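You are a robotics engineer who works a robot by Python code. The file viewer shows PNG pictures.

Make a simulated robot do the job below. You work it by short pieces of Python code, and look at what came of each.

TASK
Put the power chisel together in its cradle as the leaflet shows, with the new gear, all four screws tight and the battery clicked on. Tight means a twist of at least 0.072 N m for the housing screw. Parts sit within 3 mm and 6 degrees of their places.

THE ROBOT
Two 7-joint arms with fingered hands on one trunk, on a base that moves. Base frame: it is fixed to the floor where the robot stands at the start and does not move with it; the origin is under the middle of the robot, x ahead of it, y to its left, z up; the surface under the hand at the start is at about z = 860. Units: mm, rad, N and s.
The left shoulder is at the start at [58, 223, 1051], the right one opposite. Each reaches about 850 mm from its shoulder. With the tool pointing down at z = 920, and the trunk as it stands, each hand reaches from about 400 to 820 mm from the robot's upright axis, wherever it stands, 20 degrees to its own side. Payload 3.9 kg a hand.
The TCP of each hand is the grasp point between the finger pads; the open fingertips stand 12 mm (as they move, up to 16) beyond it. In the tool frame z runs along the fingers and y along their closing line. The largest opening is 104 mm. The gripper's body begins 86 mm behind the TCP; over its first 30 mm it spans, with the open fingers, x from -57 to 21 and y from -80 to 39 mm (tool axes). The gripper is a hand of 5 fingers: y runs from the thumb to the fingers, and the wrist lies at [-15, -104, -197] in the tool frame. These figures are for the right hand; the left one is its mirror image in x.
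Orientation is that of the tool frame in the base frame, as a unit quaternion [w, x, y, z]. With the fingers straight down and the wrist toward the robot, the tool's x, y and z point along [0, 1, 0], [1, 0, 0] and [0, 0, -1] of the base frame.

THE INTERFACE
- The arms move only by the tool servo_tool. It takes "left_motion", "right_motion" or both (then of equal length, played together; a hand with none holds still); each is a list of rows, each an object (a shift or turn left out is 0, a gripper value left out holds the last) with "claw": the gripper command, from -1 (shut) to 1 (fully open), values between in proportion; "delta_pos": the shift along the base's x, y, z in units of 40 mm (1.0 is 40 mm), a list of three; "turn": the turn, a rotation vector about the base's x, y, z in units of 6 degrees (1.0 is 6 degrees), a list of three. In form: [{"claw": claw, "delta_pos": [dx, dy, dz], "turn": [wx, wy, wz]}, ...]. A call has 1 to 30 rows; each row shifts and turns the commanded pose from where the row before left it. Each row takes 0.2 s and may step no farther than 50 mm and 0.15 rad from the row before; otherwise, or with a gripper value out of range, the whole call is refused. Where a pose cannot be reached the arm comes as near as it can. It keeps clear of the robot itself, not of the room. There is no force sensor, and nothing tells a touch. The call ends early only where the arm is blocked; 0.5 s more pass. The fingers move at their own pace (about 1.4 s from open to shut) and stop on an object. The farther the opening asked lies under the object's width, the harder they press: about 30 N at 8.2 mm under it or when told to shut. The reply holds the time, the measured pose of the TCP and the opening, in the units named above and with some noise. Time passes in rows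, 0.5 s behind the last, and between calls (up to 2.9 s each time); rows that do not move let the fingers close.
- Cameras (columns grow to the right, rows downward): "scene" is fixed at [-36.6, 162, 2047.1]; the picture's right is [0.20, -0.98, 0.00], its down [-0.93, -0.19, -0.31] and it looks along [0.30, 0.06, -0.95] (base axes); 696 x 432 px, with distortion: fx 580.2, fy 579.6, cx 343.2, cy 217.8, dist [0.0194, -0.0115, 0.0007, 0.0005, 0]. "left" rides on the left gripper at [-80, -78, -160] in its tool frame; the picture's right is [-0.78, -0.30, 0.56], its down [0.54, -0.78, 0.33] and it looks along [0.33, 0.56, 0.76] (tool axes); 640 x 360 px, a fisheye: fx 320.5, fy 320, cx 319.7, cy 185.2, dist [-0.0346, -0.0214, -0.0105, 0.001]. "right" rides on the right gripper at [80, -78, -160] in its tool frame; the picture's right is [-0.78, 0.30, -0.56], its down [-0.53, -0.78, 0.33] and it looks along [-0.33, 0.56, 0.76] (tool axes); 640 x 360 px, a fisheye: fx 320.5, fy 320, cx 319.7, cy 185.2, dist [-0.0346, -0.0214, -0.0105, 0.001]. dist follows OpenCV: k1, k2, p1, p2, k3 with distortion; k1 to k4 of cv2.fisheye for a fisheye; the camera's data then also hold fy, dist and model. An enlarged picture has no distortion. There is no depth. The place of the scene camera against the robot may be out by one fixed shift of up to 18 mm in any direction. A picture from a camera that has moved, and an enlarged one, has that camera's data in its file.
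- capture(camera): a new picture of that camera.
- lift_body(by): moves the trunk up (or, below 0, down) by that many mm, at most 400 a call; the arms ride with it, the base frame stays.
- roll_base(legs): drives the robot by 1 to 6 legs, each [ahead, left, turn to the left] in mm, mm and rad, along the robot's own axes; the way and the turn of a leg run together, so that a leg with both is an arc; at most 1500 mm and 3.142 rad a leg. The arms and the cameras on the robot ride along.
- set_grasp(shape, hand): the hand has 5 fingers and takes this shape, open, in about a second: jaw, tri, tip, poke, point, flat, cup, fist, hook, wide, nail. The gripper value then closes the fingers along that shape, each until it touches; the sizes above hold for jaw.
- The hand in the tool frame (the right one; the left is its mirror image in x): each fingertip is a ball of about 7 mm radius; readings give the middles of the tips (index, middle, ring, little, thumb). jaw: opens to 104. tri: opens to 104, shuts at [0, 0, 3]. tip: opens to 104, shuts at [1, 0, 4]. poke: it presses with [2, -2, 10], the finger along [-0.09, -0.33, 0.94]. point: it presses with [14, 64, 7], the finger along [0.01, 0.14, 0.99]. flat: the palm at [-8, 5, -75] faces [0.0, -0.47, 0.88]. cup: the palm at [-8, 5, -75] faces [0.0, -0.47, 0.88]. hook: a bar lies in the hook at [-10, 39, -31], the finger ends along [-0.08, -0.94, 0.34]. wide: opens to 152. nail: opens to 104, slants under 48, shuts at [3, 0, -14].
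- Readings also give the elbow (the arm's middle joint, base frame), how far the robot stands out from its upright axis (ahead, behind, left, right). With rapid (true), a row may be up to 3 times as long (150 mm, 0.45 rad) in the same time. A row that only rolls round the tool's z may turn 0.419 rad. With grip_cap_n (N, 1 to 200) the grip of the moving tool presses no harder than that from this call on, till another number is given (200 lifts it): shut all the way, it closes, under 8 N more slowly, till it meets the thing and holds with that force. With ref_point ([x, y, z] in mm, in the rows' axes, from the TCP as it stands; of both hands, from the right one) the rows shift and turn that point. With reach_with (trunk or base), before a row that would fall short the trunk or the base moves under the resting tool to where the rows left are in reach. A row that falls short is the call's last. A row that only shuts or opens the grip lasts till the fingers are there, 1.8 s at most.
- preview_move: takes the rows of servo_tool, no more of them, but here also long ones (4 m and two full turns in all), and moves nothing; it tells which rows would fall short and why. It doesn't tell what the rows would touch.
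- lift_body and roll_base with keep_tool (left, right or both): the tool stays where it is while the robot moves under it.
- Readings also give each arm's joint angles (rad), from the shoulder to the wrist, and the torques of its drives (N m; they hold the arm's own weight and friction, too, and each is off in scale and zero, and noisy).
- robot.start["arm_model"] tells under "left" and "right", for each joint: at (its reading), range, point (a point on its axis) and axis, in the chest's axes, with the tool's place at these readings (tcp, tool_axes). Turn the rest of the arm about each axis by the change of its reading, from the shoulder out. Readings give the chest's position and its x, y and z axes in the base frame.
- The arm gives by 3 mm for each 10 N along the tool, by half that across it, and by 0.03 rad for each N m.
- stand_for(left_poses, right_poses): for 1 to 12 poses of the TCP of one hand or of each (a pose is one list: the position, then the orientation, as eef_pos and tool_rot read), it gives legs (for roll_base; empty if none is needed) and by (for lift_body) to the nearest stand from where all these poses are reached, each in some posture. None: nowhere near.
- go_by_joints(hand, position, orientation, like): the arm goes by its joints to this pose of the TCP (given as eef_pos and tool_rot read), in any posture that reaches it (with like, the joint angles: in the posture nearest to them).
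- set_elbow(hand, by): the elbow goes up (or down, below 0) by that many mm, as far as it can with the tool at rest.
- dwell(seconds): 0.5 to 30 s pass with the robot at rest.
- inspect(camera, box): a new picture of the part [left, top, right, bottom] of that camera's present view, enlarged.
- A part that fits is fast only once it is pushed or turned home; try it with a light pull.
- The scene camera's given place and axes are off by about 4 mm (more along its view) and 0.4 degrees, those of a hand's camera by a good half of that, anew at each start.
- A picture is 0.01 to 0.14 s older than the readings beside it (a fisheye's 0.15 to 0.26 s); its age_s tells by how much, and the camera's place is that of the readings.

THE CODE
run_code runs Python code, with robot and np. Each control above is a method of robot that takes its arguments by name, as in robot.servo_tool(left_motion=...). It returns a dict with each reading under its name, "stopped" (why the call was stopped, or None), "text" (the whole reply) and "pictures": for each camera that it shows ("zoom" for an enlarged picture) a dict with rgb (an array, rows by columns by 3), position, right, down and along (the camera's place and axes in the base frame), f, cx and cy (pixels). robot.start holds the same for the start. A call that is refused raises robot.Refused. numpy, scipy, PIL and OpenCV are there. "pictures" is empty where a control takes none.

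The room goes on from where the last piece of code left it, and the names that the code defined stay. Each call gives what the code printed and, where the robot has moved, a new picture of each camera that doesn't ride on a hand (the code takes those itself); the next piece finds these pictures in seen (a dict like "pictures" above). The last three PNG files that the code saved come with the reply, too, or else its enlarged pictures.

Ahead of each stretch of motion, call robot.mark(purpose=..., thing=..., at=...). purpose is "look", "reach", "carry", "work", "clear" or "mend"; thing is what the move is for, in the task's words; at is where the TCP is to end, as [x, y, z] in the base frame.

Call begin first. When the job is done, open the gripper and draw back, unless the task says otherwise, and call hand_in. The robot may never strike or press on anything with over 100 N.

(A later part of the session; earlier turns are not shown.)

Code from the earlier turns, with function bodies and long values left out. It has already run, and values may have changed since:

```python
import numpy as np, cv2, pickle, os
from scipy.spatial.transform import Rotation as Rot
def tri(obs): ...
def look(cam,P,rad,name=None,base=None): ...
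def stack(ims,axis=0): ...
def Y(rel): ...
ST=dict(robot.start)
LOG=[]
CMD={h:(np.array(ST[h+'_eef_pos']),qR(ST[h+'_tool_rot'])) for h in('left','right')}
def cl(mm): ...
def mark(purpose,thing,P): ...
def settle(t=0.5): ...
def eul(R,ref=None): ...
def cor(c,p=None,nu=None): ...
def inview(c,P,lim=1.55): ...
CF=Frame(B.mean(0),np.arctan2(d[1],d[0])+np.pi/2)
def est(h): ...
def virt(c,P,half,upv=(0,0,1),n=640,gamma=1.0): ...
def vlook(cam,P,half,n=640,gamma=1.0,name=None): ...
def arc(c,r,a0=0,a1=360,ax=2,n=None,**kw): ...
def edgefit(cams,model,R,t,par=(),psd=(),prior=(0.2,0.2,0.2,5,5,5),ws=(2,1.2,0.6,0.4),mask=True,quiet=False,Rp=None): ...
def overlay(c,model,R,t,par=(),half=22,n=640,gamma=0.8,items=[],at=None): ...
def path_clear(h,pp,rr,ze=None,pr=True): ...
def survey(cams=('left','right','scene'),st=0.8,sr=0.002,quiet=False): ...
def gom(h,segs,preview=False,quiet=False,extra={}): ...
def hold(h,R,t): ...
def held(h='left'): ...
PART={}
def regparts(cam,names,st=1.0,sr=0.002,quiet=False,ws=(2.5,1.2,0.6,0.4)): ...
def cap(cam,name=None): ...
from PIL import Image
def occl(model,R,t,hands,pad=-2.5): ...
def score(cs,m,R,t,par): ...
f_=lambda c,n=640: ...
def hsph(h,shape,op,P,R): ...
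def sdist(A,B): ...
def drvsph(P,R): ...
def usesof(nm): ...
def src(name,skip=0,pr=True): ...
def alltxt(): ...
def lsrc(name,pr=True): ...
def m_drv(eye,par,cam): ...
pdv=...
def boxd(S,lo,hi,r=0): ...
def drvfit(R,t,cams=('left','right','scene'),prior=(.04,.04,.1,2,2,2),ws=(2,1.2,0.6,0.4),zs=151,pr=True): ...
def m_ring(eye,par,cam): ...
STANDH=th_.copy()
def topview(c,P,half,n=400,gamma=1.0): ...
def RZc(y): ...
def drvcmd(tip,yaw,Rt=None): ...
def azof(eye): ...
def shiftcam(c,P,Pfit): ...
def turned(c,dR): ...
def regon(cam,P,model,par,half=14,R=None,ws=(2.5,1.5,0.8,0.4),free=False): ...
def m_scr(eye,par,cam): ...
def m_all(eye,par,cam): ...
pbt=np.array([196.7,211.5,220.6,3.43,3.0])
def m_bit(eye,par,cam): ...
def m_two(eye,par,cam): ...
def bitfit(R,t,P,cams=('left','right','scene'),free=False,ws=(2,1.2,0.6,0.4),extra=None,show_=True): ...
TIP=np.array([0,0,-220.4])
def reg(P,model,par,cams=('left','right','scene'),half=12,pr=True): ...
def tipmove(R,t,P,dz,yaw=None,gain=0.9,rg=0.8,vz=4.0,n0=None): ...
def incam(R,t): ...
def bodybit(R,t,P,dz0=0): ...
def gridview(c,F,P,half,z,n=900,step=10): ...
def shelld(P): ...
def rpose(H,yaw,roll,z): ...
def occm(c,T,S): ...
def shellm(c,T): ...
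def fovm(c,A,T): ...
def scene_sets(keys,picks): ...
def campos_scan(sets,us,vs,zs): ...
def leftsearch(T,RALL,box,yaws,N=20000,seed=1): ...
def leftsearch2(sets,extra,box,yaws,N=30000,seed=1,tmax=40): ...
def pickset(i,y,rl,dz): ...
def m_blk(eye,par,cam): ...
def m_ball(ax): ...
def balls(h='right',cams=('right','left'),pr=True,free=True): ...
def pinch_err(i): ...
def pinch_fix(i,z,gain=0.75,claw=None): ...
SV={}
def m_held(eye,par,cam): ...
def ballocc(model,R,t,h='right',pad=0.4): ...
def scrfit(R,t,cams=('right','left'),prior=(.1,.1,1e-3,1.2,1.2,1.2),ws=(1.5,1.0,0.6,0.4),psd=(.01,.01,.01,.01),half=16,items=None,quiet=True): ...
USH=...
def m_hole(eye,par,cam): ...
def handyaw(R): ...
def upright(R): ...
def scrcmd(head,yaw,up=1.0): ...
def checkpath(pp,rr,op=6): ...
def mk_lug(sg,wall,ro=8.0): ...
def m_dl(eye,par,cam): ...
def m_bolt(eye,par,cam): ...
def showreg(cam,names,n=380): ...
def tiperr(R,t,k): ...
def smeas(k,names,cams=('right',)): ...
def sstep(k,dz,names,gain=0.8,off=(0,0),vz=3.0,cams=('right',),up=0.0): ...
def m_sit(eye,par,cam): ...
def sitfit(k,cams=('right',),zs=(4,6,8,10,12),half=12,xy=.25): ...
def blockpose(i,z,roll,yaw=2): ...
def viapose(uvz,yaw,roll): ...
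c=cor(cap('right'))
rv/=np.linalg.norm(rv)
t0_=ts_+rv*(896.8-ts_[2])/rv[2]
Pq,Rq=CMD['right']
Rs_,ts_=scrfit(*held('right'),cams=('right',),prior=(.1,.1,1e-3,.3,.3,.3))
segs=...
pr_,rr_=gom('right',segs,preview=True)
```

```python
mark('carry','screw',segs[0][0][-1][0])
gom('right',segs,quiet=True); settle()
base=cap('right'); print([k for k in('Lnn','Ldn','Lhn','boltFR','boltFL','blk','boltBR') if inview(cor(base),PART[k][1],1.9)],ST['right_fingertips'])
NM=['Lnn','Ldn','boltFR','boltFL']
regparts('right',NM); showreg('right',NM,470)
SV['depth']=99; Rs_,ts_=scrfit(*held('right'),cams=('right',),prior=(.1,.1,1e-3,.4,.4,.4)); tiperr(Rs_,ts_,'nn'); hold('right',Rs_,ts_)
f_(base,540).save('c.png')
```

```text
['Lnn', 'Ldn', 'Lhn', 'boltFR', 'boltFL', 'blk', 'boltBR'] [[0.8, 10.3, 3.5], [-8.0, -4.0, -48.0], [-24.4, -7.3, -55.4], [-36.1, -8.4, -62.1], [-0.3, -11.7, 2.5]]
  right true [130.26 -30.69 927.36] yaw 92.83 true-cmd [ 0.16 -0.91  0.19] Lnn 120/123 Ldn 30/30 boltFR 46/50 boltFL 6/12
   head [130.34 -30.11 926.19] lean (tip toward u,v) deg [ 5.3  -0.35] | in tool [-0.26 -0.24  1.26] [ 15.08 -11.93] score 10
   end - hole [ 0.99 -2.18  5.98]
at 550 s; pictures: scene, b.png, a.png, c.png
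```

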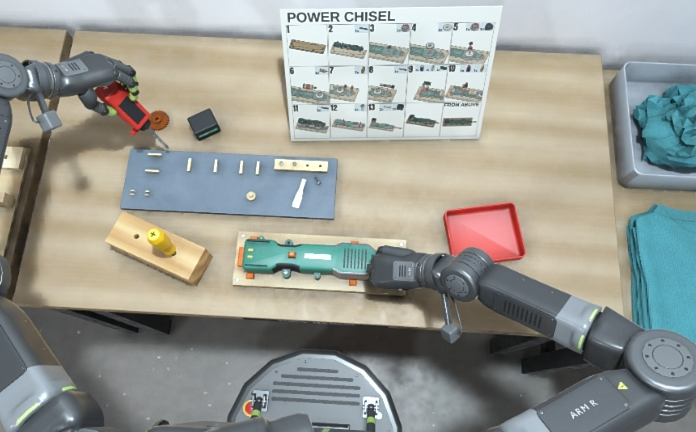

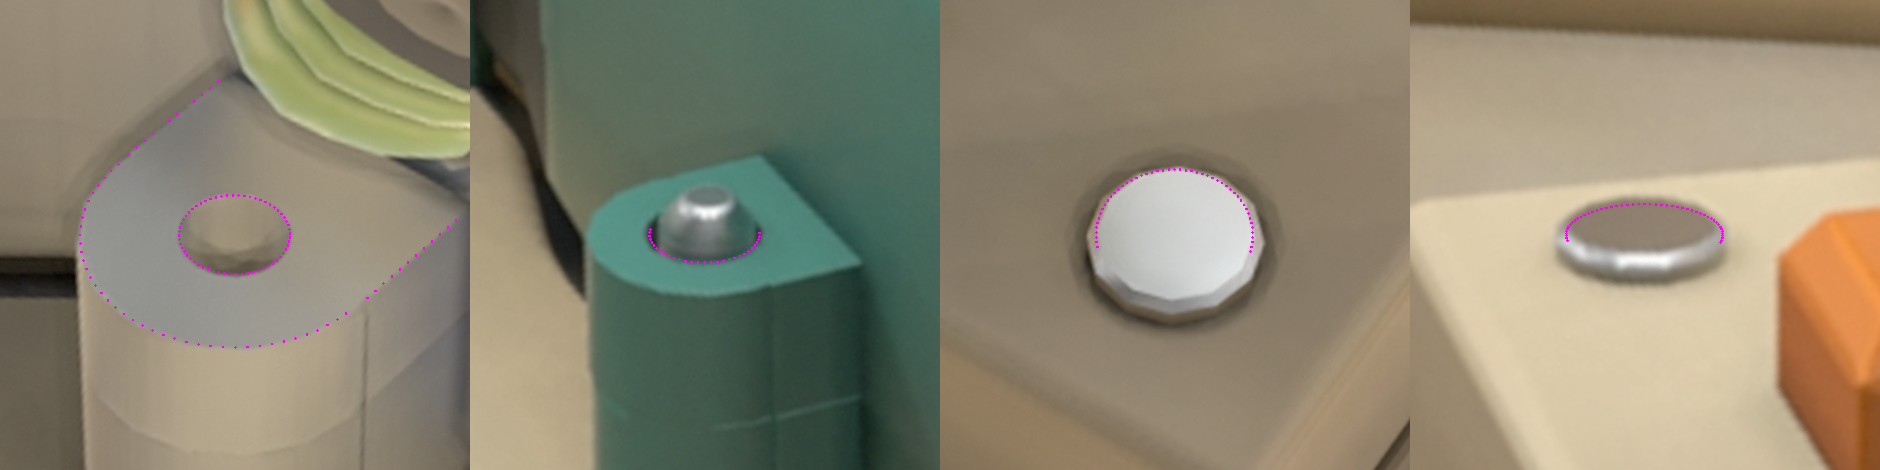

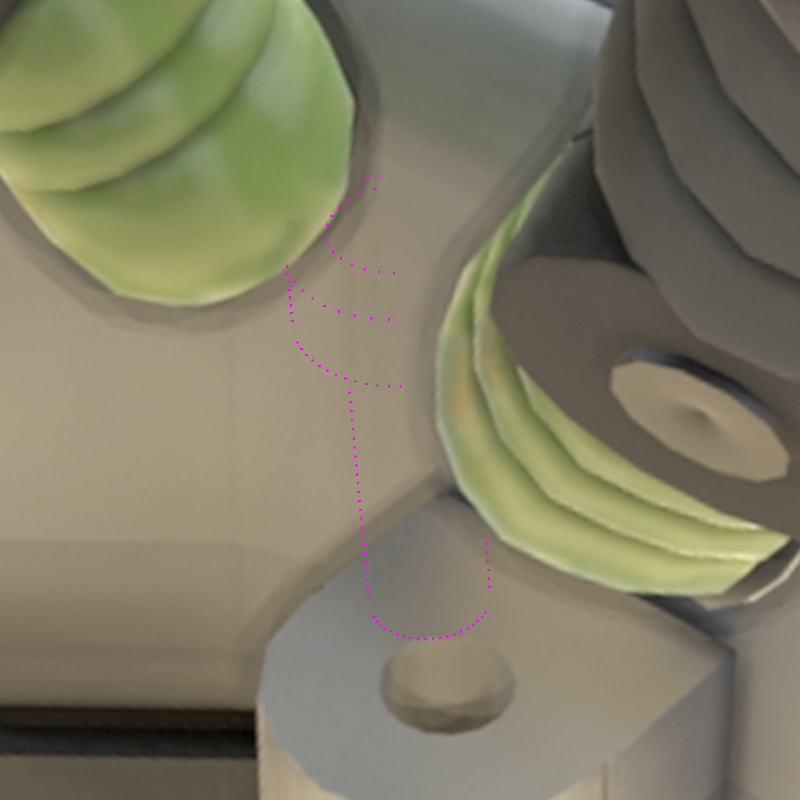

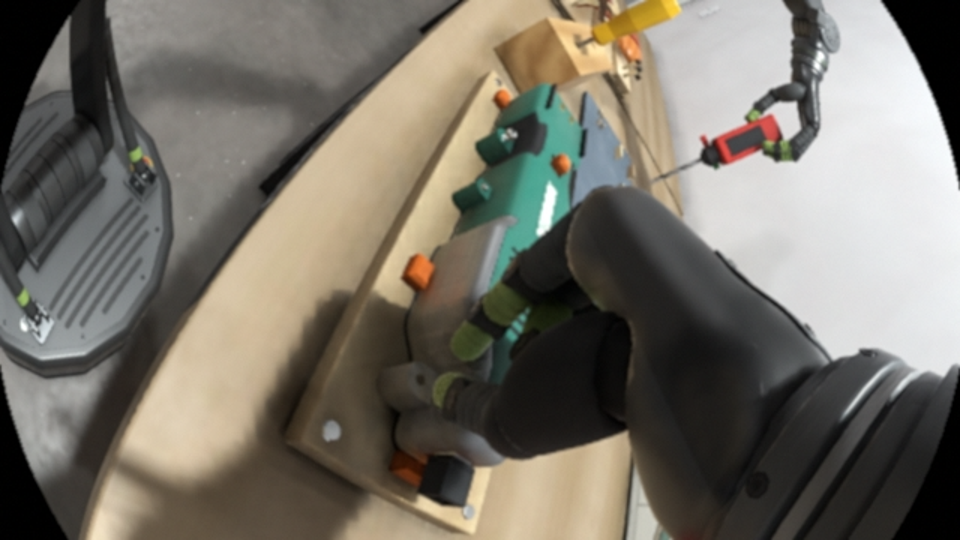

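```python
for L_ in LOG[-40::4]: print(L_['time'],L_['left_opening'],L_['left_fingertips'])
regparts('left',['blk'])
Rh_,th_=held('left'); print('expected tip',CF.l(th_+Rh_@TIP))
cS=cap('scene')
stack([Image.fromarray(vlook('scene',CF.w([-25,180,872]),45,n=640)['rgb']),Image.fromarray(vlook('left',CF.w([-25,180,872]),45,n=640)['rgb'])],1).save('b.png')
cs=[cor(look(c,th_+Rh_@[0,0,-110],125)) for c in('left','right','scene')]
stack([overlay(c,m_all,Rh_,th_,np.r_[pdv,pbt],half=h_,n=640,at=th_+Rh_@[0,0,-110]) for c,h_ in zip(cs,(75,125,110))],1).save('a.png')
```

```text
494.7 35.9 [[-6.4, 26.8, 4.1], [11.2, 25.4, 3.0], [27.8, 25.5, -2.0], [43.4, 23.0, -12.4], [0.1, -26.4, 3.2]]
513.0 35.0 [[-7.1, 24.5, 4.1], [10.7, 26.1, 1.9], [28.4, 25.2, -0.2], [43.4, 23.0, -12.4], [0.1, -26.4, 3.2]]
518.7 35.0 [[-5.8, 25.8, 4.4], [10.7, 26.3, 4.4], [28.4, 25.2, -0.2], [43.4, 23.0, -12.4], [0.1, -26.4, 3.2]]
522.7 34.7 [[-6.0, 25.7, 3.4], [11.4, 26.3, 3.5], [26.6, 25.6, -0.7], [43.4, 23.0, -12.4], [0.1, -26.4, 3.2]]
524.6 34.4 [[-6.1, 25.2, 4.1], [11.4, 26.3, 3.5], [27.4, 25.1, -0.1], [43.4, 23.0, -12.4], [0.1, -26.4, 3.2]]
527.4 35.8 [[-7.0, 25.1, 3.3], [11.9, 25.2, 4.8], [27.8, 25.2, 0.8], [43.4, 23.0, -12.4], [0.1, -26.4, 3.2]]
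533.2 35.8 [[-5.8, 24.8, 4.3], [11.9, 25.2, 4.8], [27.3, 25.2, -1.0], [43.4, 23.0, -12.4], [0.1, -25.3, 3.1]]
538.6 33.5 [[-4.8, 24.2, 4.0], [11.0, 23.2, 3.8], [27.7, 21.6, 0.5], [43.6, 20.0, -11.7], [0.1, -26.0, 3.3]]
541.4 31.7 [[-5.5, 22.5, 3.9], [11.0, 23.2, 3.8], [27.3, 22.1, 1.3], [43.6, 20.0, -11.7], [0.3, -25.2, 3.0]]
544.8 32.7 [[-5.9, 20.3, 3.4], [10.6, 24.9, 4.1], [28.0, 20.7, 0.8], [42.5, 19.3, -12.5], [0.1, -26.3, 2.8]]
  left true [-375.4   236.81 1086.34] yaw -44.88 true-cmd [ 0.1  -0.68  0.23] blk 260/260
expected tip [-349.    249.41  908.5 ]
at 550 s; pictures: b.png, a.png
```

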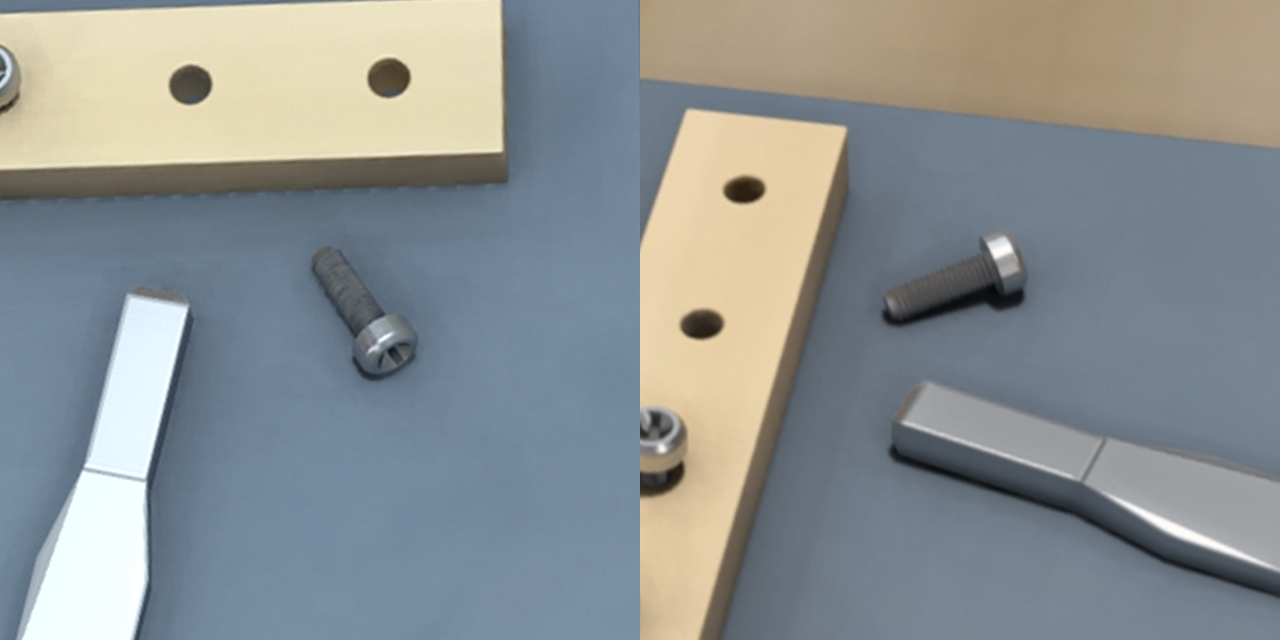

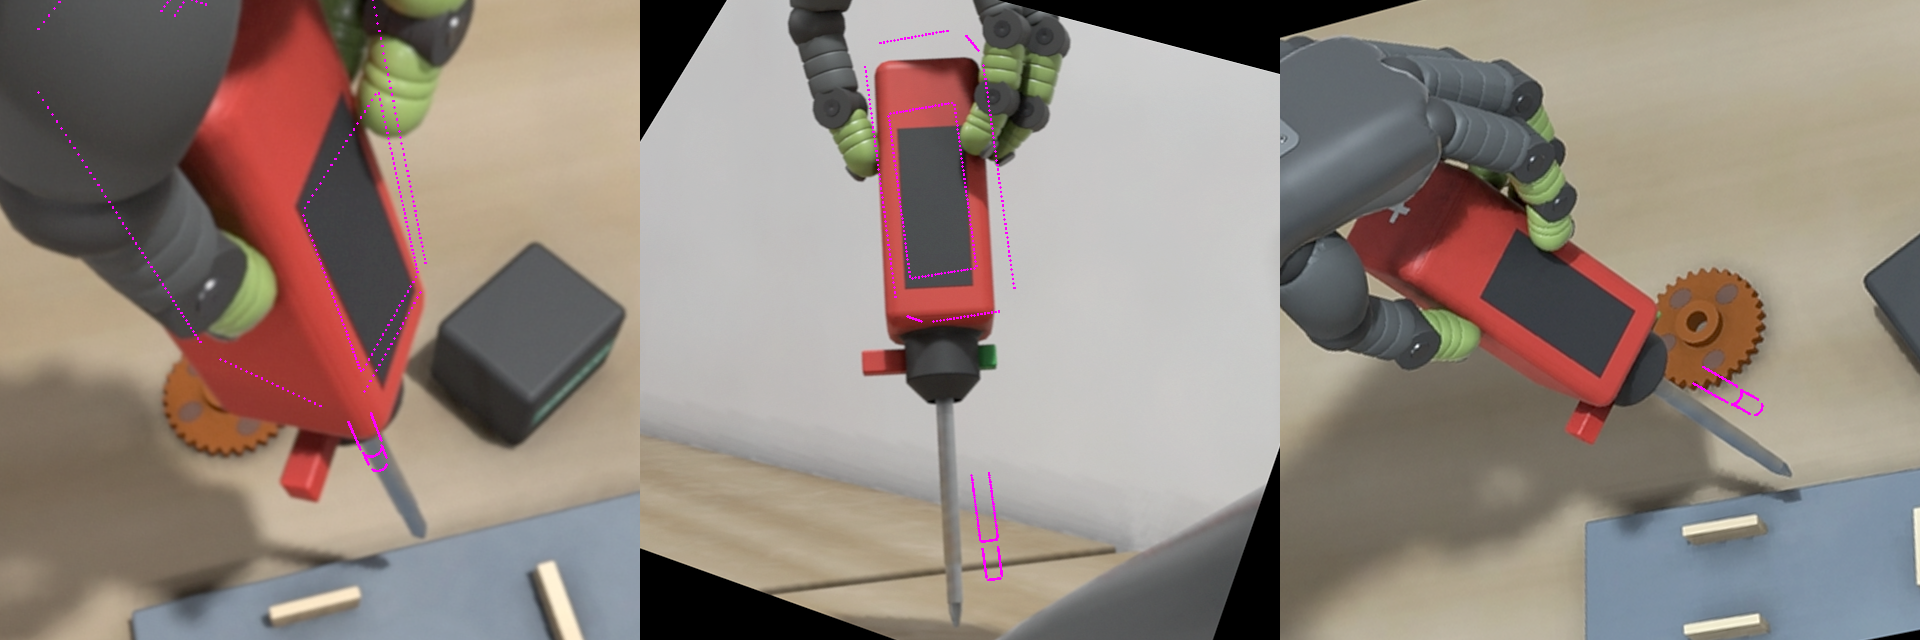

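```python
vs=[virt(c,th_+Rh_@[0,0,-110],h_,n=640,upv=(0,0,1) if c['cam']!='scene' else CF.R[:,1]) for c,h_ in zip(cs,(75,125,110))]
obs={'tip':((424,536),(956-640,625),(1790-1280,475)),'pTn':((297,207),(897-640,128),(1481-1280,297)),'pBn':((383,388),(904-640,288),(1603-1280,378)),'pBf':((420,290),(973-640,285),(1635-1280,313))}
Q3={k:tri(list(zip(vs,map(np.array,v))))[0] for k,v in obs.items()}
M3={'tip':TIP,'pTn':[21.15,-13,-29.4],'pBn':[21.15,-13,-93.75],'pBf':[21.15,13,-93.75]}
A_=np.array([M3[k] for k in Q3],float); B_=np.array([Q3[k] for k in Q3]); Rr,_=Rot.align_vectors(B_-B_.mean(0),A_-A_.mean(0)); Ra=Rr.as_matrix(); ta=B_.mean(0)-Ra@A_.mean(0)
print(np.linalg.norm(A_@Ra.T+ta-B_,axis=1))
def m_all(eye,par,cam): return m_drv(eye,par[:12],'x')+m_bit(eye,par[12:],cam)
mo=occl(m_all,Ra,ta,['left'],pad=3)
Ra,ta,_=edgefit(cs,mo,Ra,ta,np.r_[pdv,pbt],psd=[.005]*17,prior=(.03,.03,.1,2,2,2),ws=(2.5,1.5,1.0,0.6),mask=True)
stack([overlay(c,mo,Ra,ta,np.r_[pdv,pbt],half=h_,n=640,at=ta+Ra@[0,0,-110]) for c,h_ in zip(cs,(75,125,110))],1).save('a.png')
pe_,Re_=est('left'); print('top in tool',Re_.T@(ta-pe_),'tip',CF.l(ta+Ra@TIP)); 
for f in ST['left_fingertips']: print(Ra.T@(pe_+Re_@np.array(f)-ta))
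```

```text
[0.91 0.7  0.37 0.31]
fit [-398.41  247.81 1116.29] ypr [-31.95 -15.81   2.91] par [ 20.71  20.79   5.51 107.69  12.99  29.4   93.75   5.5    1.2    0.44  14.75   3.51 196.5  211.3  220.6    3.43   3.  ] sd [0.02 0.03 0.11] [0.04 0.07 0.08 0.   0.   0.   0.   0.   0.   0.   0.   0.   0.   0.   0.01 0.   0.   0.01 0.   0.  ] inliers ['154/349', '186/281', '156/322']
top in tool [ 21.24  -4.13 -32.85] tip [-341.59  225.57  904.51]
[ 27.02  20.11 -39.07]
[ 11.72  27.97 -37.44]
[ -3.74  29.05 -31.67]
[-16.86  28.74 -16.43]
[  9.33 -23.75 -39.67]
at 550 s; pictures: a.png
```

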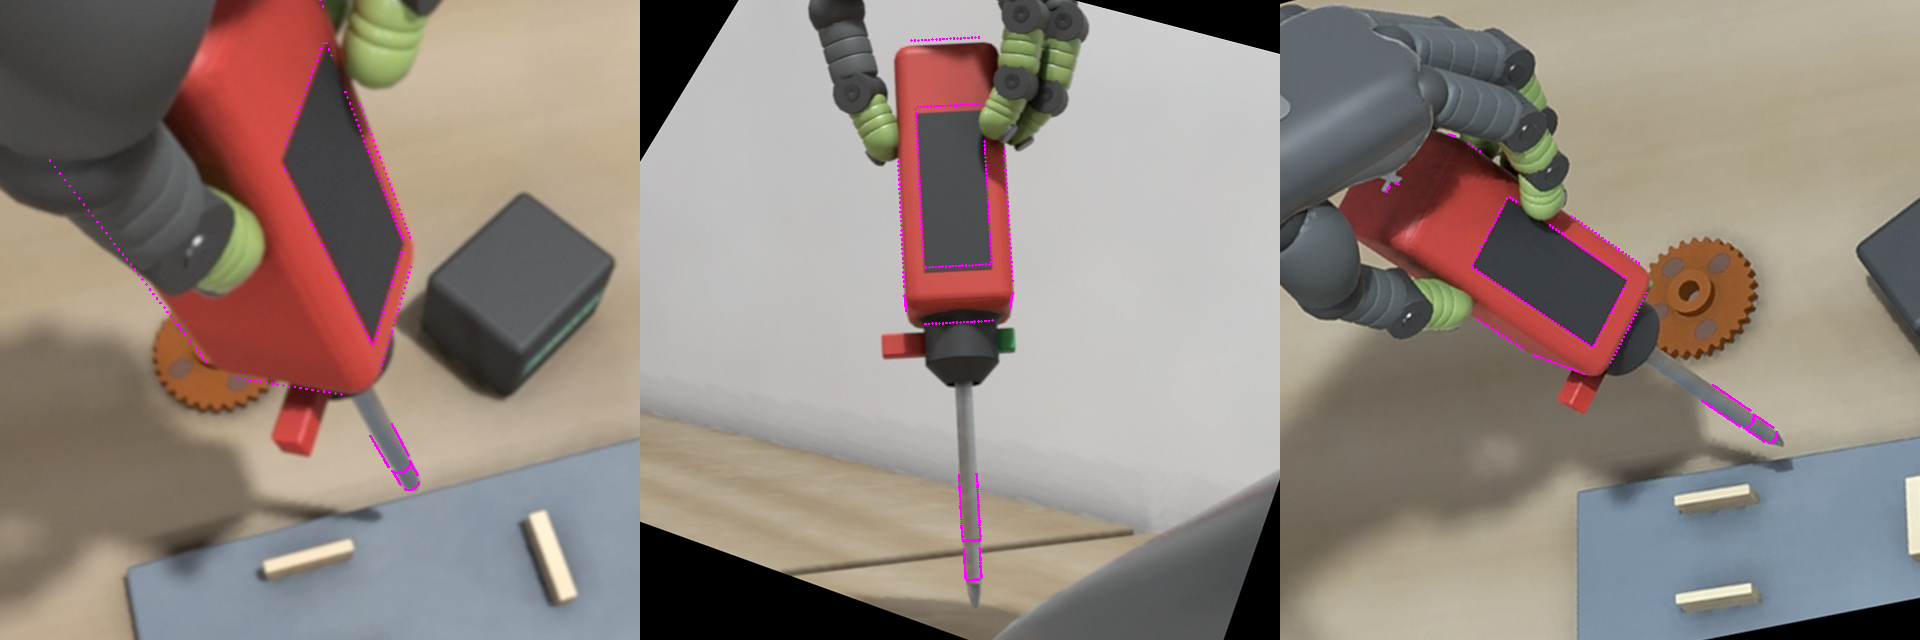

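```python
hold('left',Ra,ta)
def partial(R,f,yaw):
    return Rot.from_rotvec(f*Rot.from_matrix(RZc(yaw)@R.T).as_rotvec()).as_matrix()@R
Ls=[([drvcmd(CF.w([-345,205,935]),0,partial(Ra,0.3,-21)),drvcmd(CF.w([-360,110,955]),0,partial(Ra,0.75,-21)),drvcmd(STANDH+CF.R@[0,12,20],-21),drvcmd(STANDH+[0,0,12],-21)],dict(vmax=30))]
pl,rl_=gom('left',Ls,preview=True); path_clear('left',pl,rl_)
for p,r in list(zip(pl,rl_))[-4:]:
    S=hsph('left','jaw',36,p,r); q=CF.l(S[:,:3]); print(CF.l(p).round(0),'yellow',(np.hypot(np.maximum(np.hypot(q[:,0]+291,q[:,1]+8)-16,0),np.maximum(q[:,2]-1056,0))-S[:,3]).min().round(0))
print(eul(rl_[-1]@Y(0).T@CF.R))
Pq,Rq=CMD['right']; OFFB=CF.R@np.array([0.2,0.4,-1.2])
Rs=[([(Pq+CF.R@[0,-2,20],Rq),viapose([112,0,962],80,-16),viapose([25,105,955],42,-16),viapose([-62,198,928],12,-16),blockpose(1,908,-16,8),blockpose(1,891,-16,8)],dict(vmax=30,claw=cl(14)))]
pr_,rr_=gom('right',Rs,preview=True); path_clear('right',pr_,rr_); checkpath(pr_,rr_,9)
n=max(len(pl),len(pr_)); print([round(float(sdist(hsph('left','jaw',36,pl[min(i,len(pl)-1)],rl_[min(i,len(pl)-1)]),hsph('right','tip',14,pr_[min(i,len(pr_)-1)],rr_[min(i,len(pr_)-1)])))) for i in range(n)])
```

```text
10 rows: every row is in reach
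clr [152. 147. 135. 117. 101.  89.  81.  79.  74.  65.  58.] 
margin [0.7  0.74 0.84 0.93 0.95 0.86 0.72 0.6  0.47 0.39 0.36] 
elbow z [1255. 1263. 1277. 1284. 1288. 1289. 1287. 1284. 1279. 1274. 1271.] 
q end [ 1.86  1.5  -1.65  2.15  1.52 -1.06  0.01]
[-355.   73. 1139.] yellow 107.0
[-354.   44. 1137.] yellow 94.0
[-353.   23. 1133.] yellow 80.0
[-353.   15. 1126.] yellow 72.0
[-35.43   9.7    1.39]
16 rows: every row is in reach
clr [306. 313. 310. 292. 273. 254. 234. 213. 192. 171. 149. 126. 104.  80.  56.  40.  35.] 
margin [0.42 0.39 0.34 0.34 0.35 0.38 0.42 0.48 0.55 0.64 0.76 0.72 0.61 0.49 0.37 0.31 0.31] 
elbow z [1235. 1241. 1255. 1262. 1256. 1246. 1236. 1227. 1219. 1212. 1206. 1200. 1194. 1187. 1179. 1169. 1164.] 
q end [ 1.28 -0.1  -1.7   0.92  0.64 -1.18  1.08]
shell [  3.  10.  14.  18.  18.  18.  23.  35.  49.  64.  83. 102. 119. 129. 131. 123. 115.]
[521, 515, 493, 460, 433, 404, 376, 350, 328, 297, 255, 219, 188, 165, 158, 165, 170]
at 550 s; pictures: scene
```

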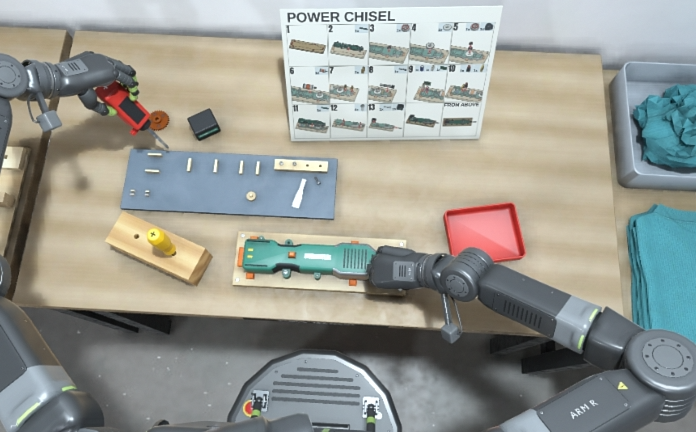

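```python
mark('mend','powered driver',pl[-1])
gom('left',Ls,quiet=True,extra={'grip_cap_n':200}); settle(); survey(('left',)); regparts('right',['Lnn','Ldn','boltFR','boltFL'],quiet=True)
print(ST['left_fingertips'])
def m_ring(eye,par,cam): return [arc([0,0,0],par[0],n=60)]
def standmeas(R,t,cams=('left','right','scene'),ws=(3,2,1.2,0.6,0.4)):
    reg(STANDH,m_ring,[5.44],cams=cams); R,t=bitfit(R,t,STANDH,cams=cams,ws=ws); hold('left',R,t); return R,t
Ra,ta=held('left')
stack([overlay(cor(look(c,ta+Ra@[0,0,-200],42)),m_all,Ra,ta,np.r_[pdv,pbt],half=36,n=640,at=ta+Ra@[0,0,-205]) for c in('left','right','scene')],1).save('a.png')
```

```text
left true [-353.32   14.95 1127.98] yaw -35.90 true-cmd [-0.08 -0.39  1.49] boltBL 0.06 boltFL 0.05
  shell [-66.14  -0.34] -0.040 deg 
[[-6.6, 19.4, 2.6], [10.6, 24.4, 4.1], [26.6, 22.2, 0.9], [41.6, 19.0, -12.1], [-0.1, -25.8, 3.2]]
at 553 s; pictures: scene, a.png
```

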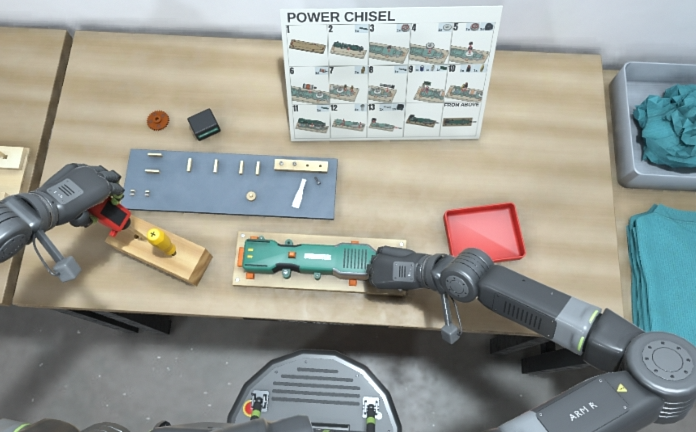

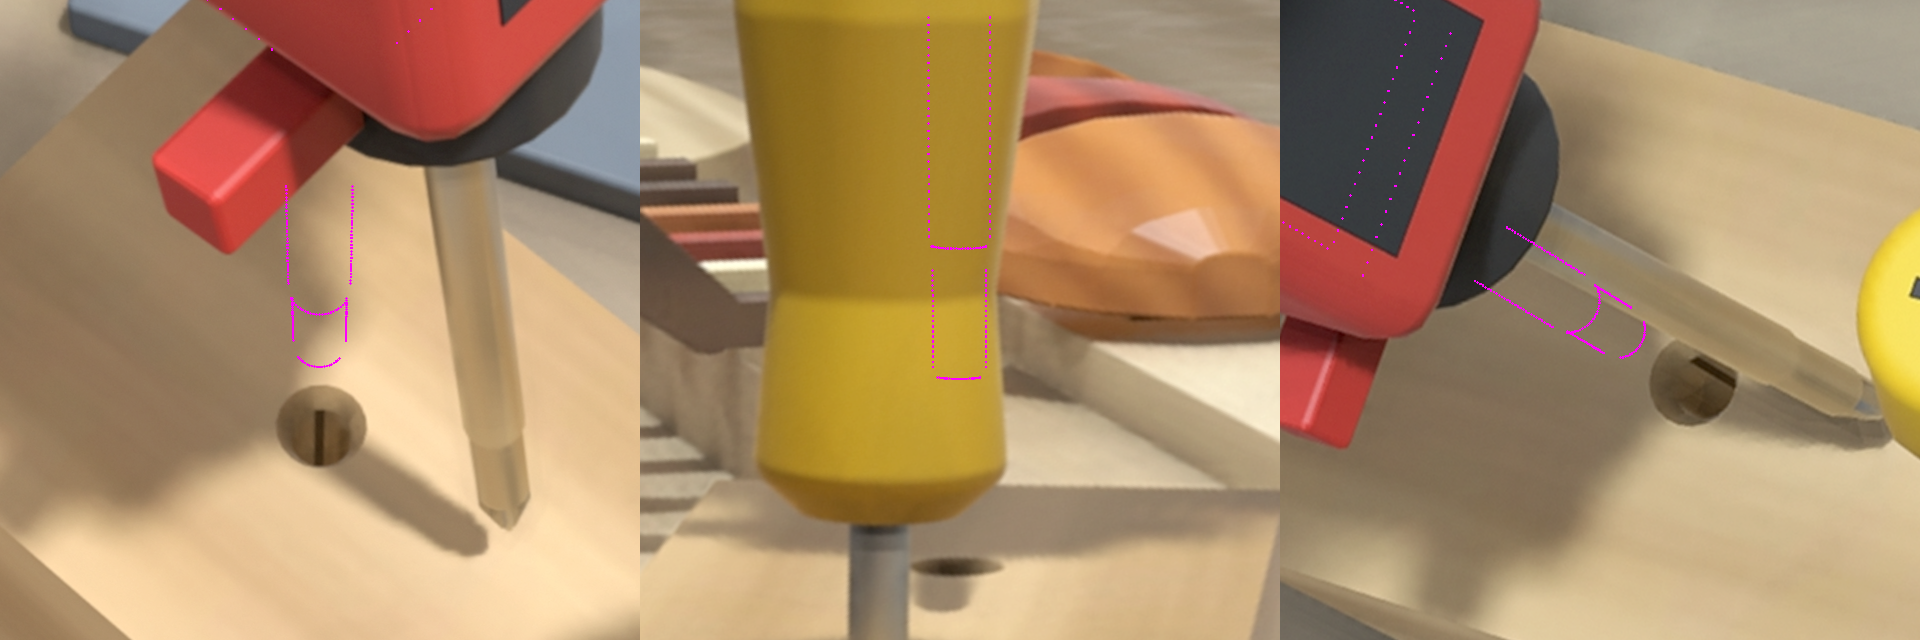

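```python
def ptsfit_views(R,t,cams=('left','scene'),hs=(62,105)):
    C=t+R@[0,0,-125]; cs=[cor(look(c,C,h_*1.15)) for c,h_ in zip(cams,hs)]
    vs=[virt(c,C,h_,n=900,upv=(0,0,1) if c['cam']!='scene' else CF.R[:,1]) for c,h_ in zip(cs,hs)]; return cs,vs
Pp=np.array([0,0,-38.]); best=None; cs,vs=ptsfit_views(Ra,ta); par_=np.r_[pdv,pbt]; G=ta+Ra@Pp
for dp in(-6,-7.5,-9):
    for dr in(-1,1):
        R1=Ra@Rot.from_euler('YX',[dp,dr],degrees=True).as_matrix(); t1=G-R1@Pp; mo=occl(m_all,R1,t1,['left'],pad=3)
        R2,t2,_=edgefit(cs,mo,R1,t1,par_,psd=[.005]*17,prior=(.05,.05,.1,3,3,3),ws=(4,2.5,1.5,1.0,0.6),quiet=True); sc=score(cs,mo,R2,t2,par_); print(dp,dr,round(sc),CF.l(t2+R2@TIP),eul(R2))
        if best is None or sc>best[0]: best=(sc,R2,t2,mo)
sc,Ra,ta,mo=best
stack([overlay(c,mo,Ra,ta,par_,half=h_,n=900,at=ta+Ra@[0,0,-125]) for c,h_ in zip(cs,(62,105))],1).save('a.png')
pe_,Re_=est('left')
for f in ST['left_fingertips']: print(Ra.T@(pe_+Re_@np.array(f)-ta))
```

```text
-6 -1 148 [-346.06    2.88  944.33] [-20.38  -8.29  -3.26]
-6 1 445 [-342.2    10.92  941.68] [-21.5   -8.97   0.02]
-7.5 -1 126 [-347.56    6.56  943.52] [-21.86  -7.55  -2.25]
-7.5 1 448 [-342.19   10.9   941.67] [-21.5   -8.98   0.01]
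-9 -1 448 [-342.19   10.9   941.65] [-21.51  -8.98   0.01]
-9 1 445 [-342.2    10.91  941.67] [-21.5   -8.97   0.01]
[ 27.49  17.07 -39.29]
[ 12.48  26.15 -35.36]
[ -1.77  27.66 -27.26]
[-12.34  27.3  -10.16]
[ 10.05 -25.09 -37.25]
at 553 s; pictures: a.png
```

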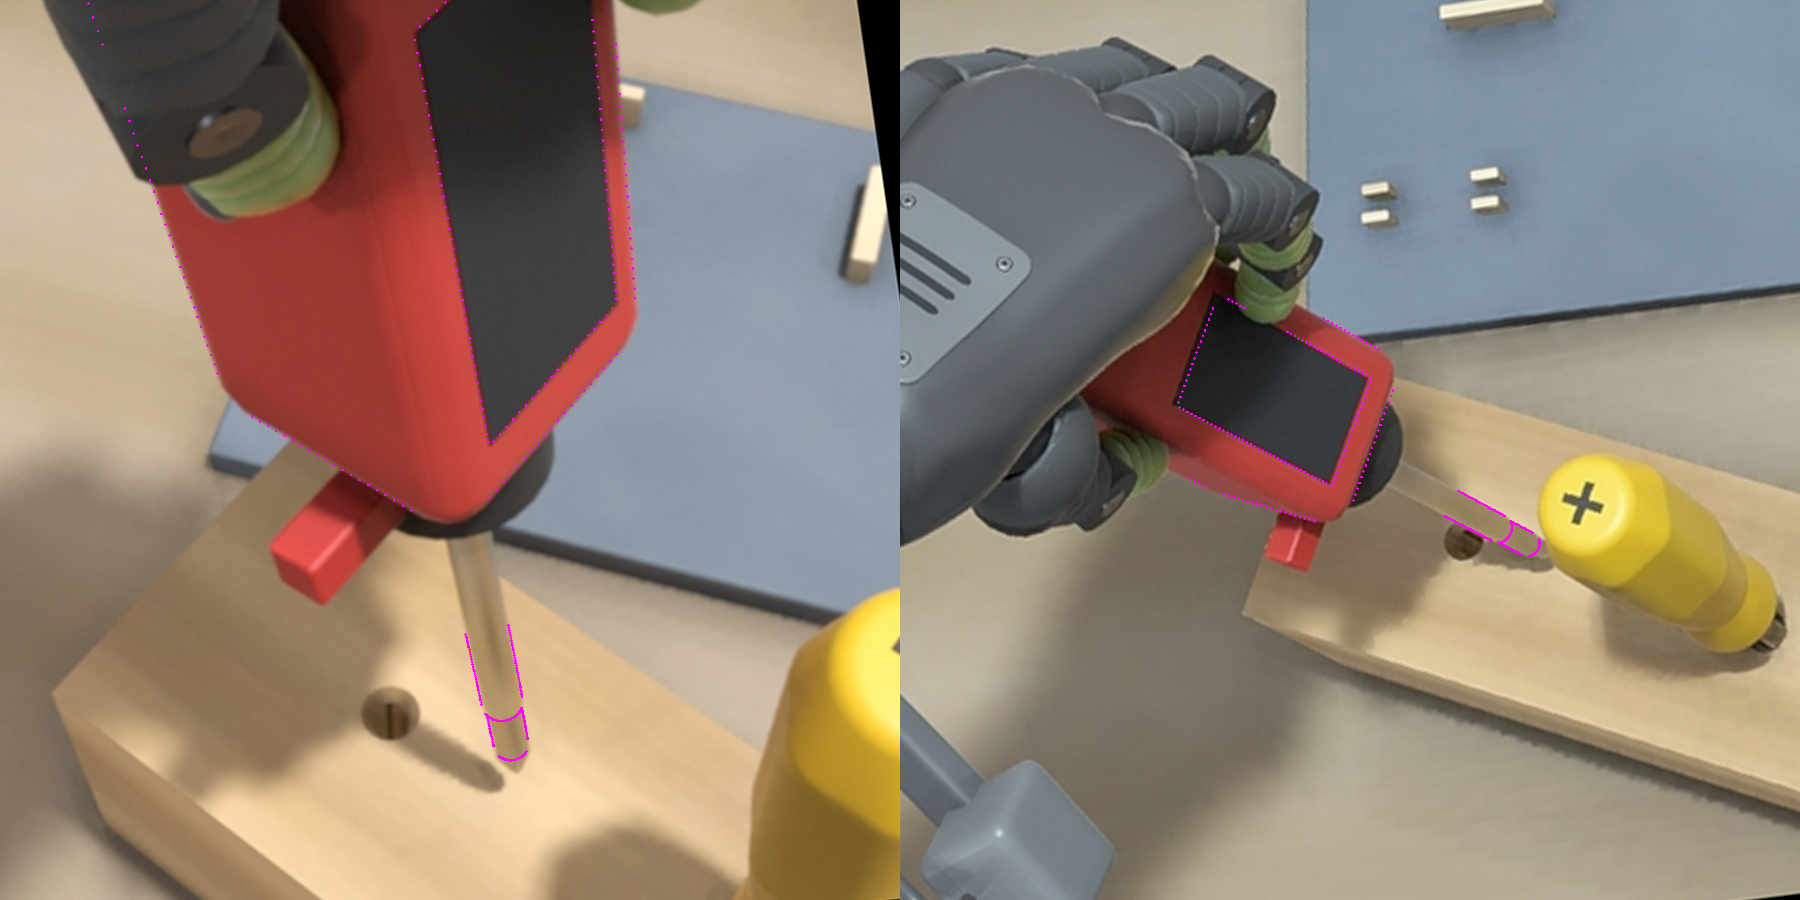

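```python
hold('left',Ra,ta)
gom('left',[([drvcmd(STANDH+[0,0,5],0,partial(Ra,0.45,-21.5))],dict(n=4))],quiet=True); survey(('left',),quiet=True)
def drvtrack(R,t,starts=((0,0),(-1.5,0),(1.5,0),(-3,0),(0,1.2),(0,-1.2))):
    cs,vs=ptsfit_views(R,t); par_=np.r_[pdv,pbt]; G=t+R@Pp; best=None
    for dp,dr in starts:
        R1=R@Rot.from_euler('YX',[dp,dr],degrees=True).as_matrix(); t1=G-R1@Pp; mo=occl(m_all,R1,t1,['left'],pad=3)
        R2,t2,_=edgefit(cs,mo,R1,t1,par_,psd=[.005]*17,prior=(.05,.05,.1,3,3,3),ws=(3,2,1.0,0.6),quiet=True); sc=score(cs,mo,R2,t2,par_)
        if best is None or sc>best[0]: best=(sc,R2,t2,mo)
    sc,R2,t2,mo=best; print('score %.0f'%sc,'tip - hole',CF.R.T@(t2+R2@TIP-STANDH),'ypr',eul(R2),'expected',eul(R),'top',CF.l(t2))
    stack([overlay(c,mo,R2,t2,par_,half=h_,n=800,at=t2+R2@[0,0,-125]) for c,h_ in zip(cs,(62,105))],1).save('a.png'); hold('left',R2,t2); return R2,t2
Ra,ta=drvtrack(*held('left'))
```

```text
score 375 tip - hole [ 4.47 -3.49  8.66] ypr [-20.6   -5.87   0.15] expected [-21.21  -5.11   0.03] top [-385.49   23.43 1158.04]
at 554 s; pictures: scene, a.png
```

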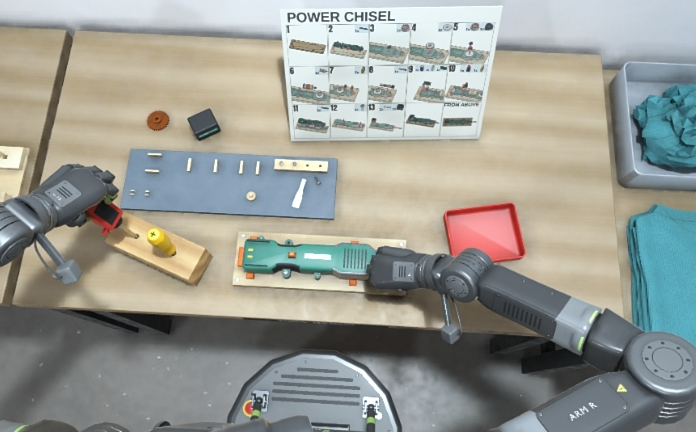

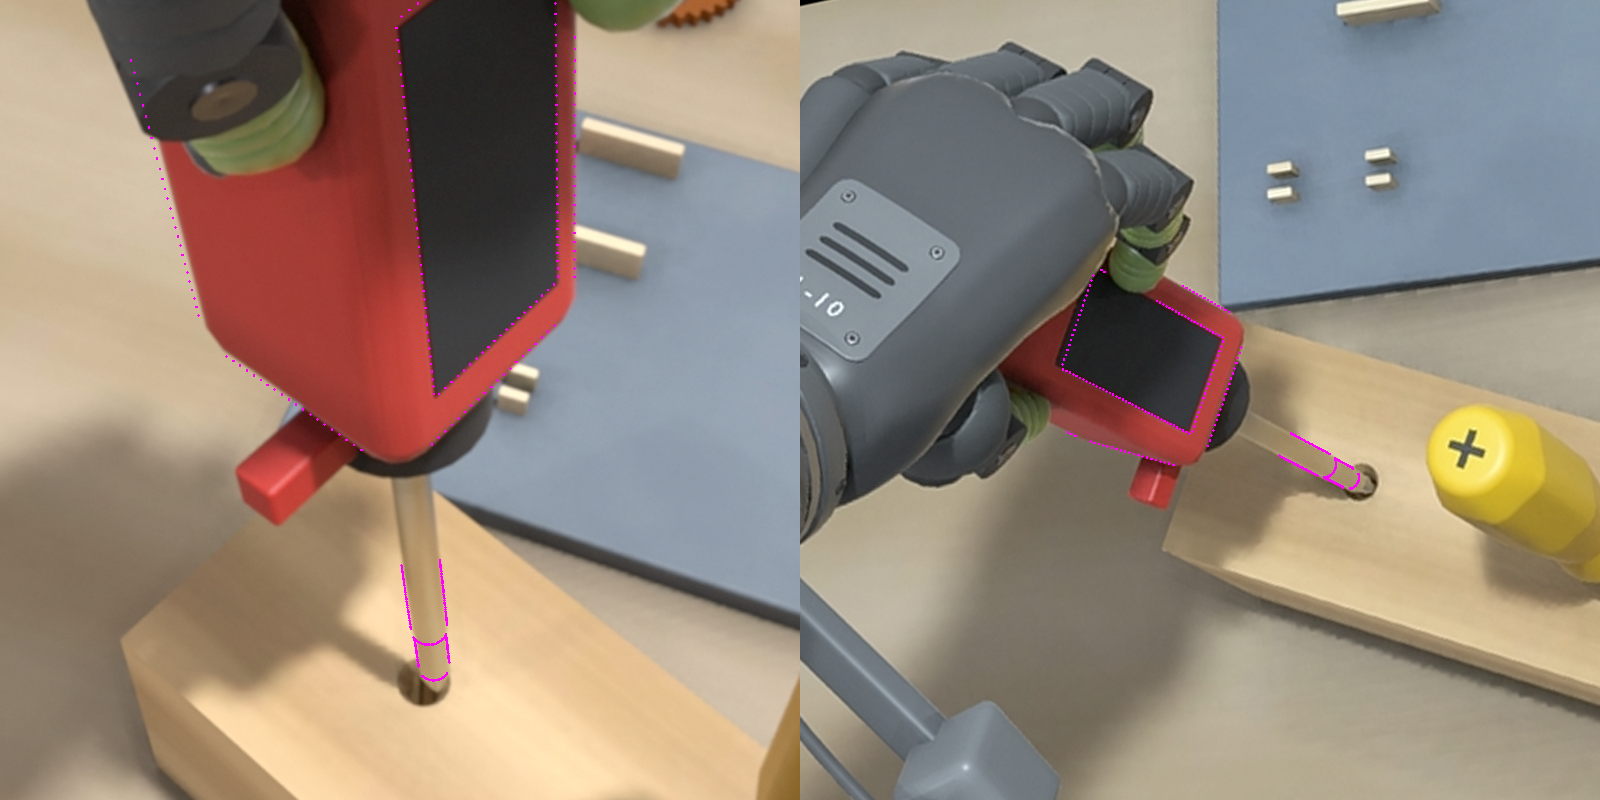

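```python
Pq,Rq=CMD['left']; sh=CF.R@np.array([-3.9,2.9,0])
gom('left',[([(Pq+sh-[0,0,2],Rq)],dict(n=1)),([(Pq+sh-[0,0,16],Rq)],dict(n=3,ease=False))],quiet=True); survey(('left',),quiet=True)
Ra,ta=drvtrack(*held('left'),starts=((0,0),(-1,0),(1,0)))
Image.fromarray(vlook('right',STANDH+[0,0,5],20)['rgb']).save('b.png')
```

```text
score 431 tip - hole [ 1.32 -0.63 -9.29] ypr [-21.09  -7.02   0.16] expected [-20.62  -5.47   0.1 ] top [-392.71   28.02 1139.6 ]
at 555 s; pictures: scene, a.png, b.png
```

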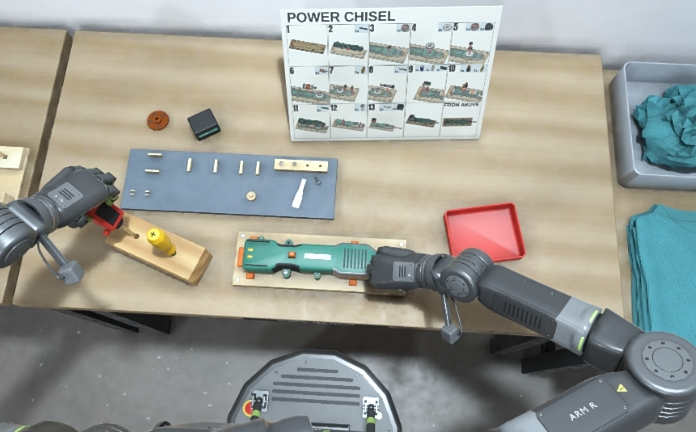

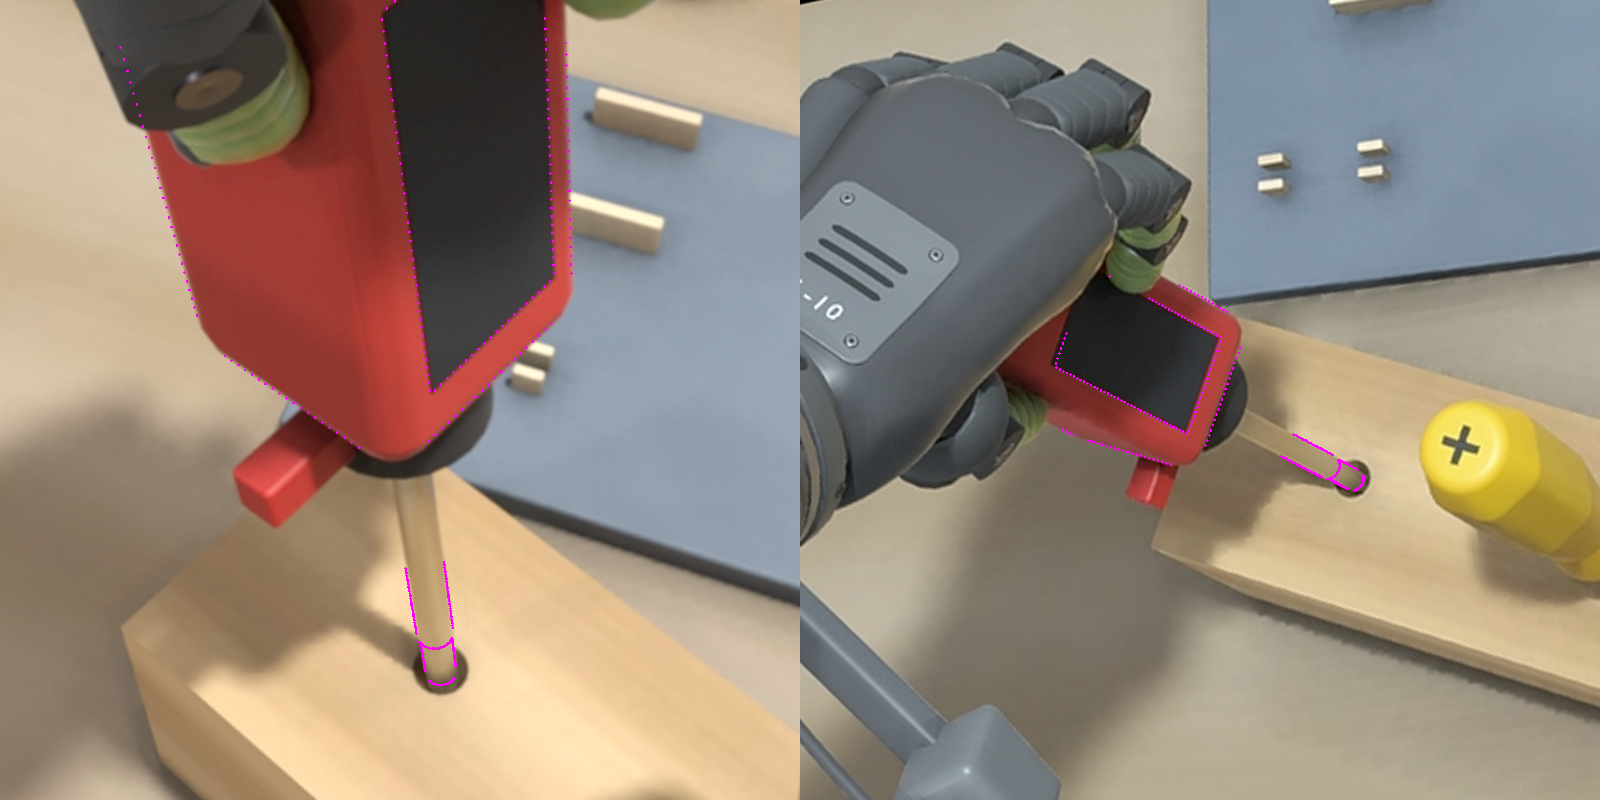

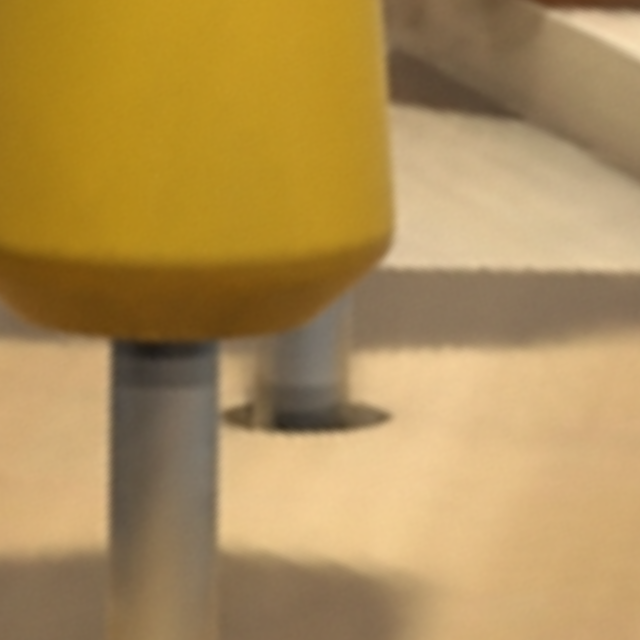

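```python
Pq,Rq=CMD['left']; pe_,Re_=est('left'); G=ta+Ra@Pp; Gd=np.r_[STANDH[:2],G[2]]
dR=Rot.from_rotvec(0.4*np.cross(Ra[:,2],[0,0,1])).as_matrix(); P1=Pq+(Gd+dR@(pe_-G)-pe_); R1=dR@Rq
gom('left',[([(P1-[0,0,3],R1)],dict(n=4)),([(P1-[0,0,25],R1)],dict(n=3,ease=False))],quiet=True); survey(('left',),quiet=True)
Ra,ta=drvtrack(RZc(-21),Gd-[0,0,25]-RZc(-21)@Pp,starts=((0,0),(-1,0),(1,0)))
```

```text
score 311 tip - hole [  0.5   -0.67 -35.47] ypr [-20.76  -0.64  -0.18] expected [-21.   0.   0.] top [-370.21   20.37 1115.05]
at 557 s; pictures: scene, a.png
```

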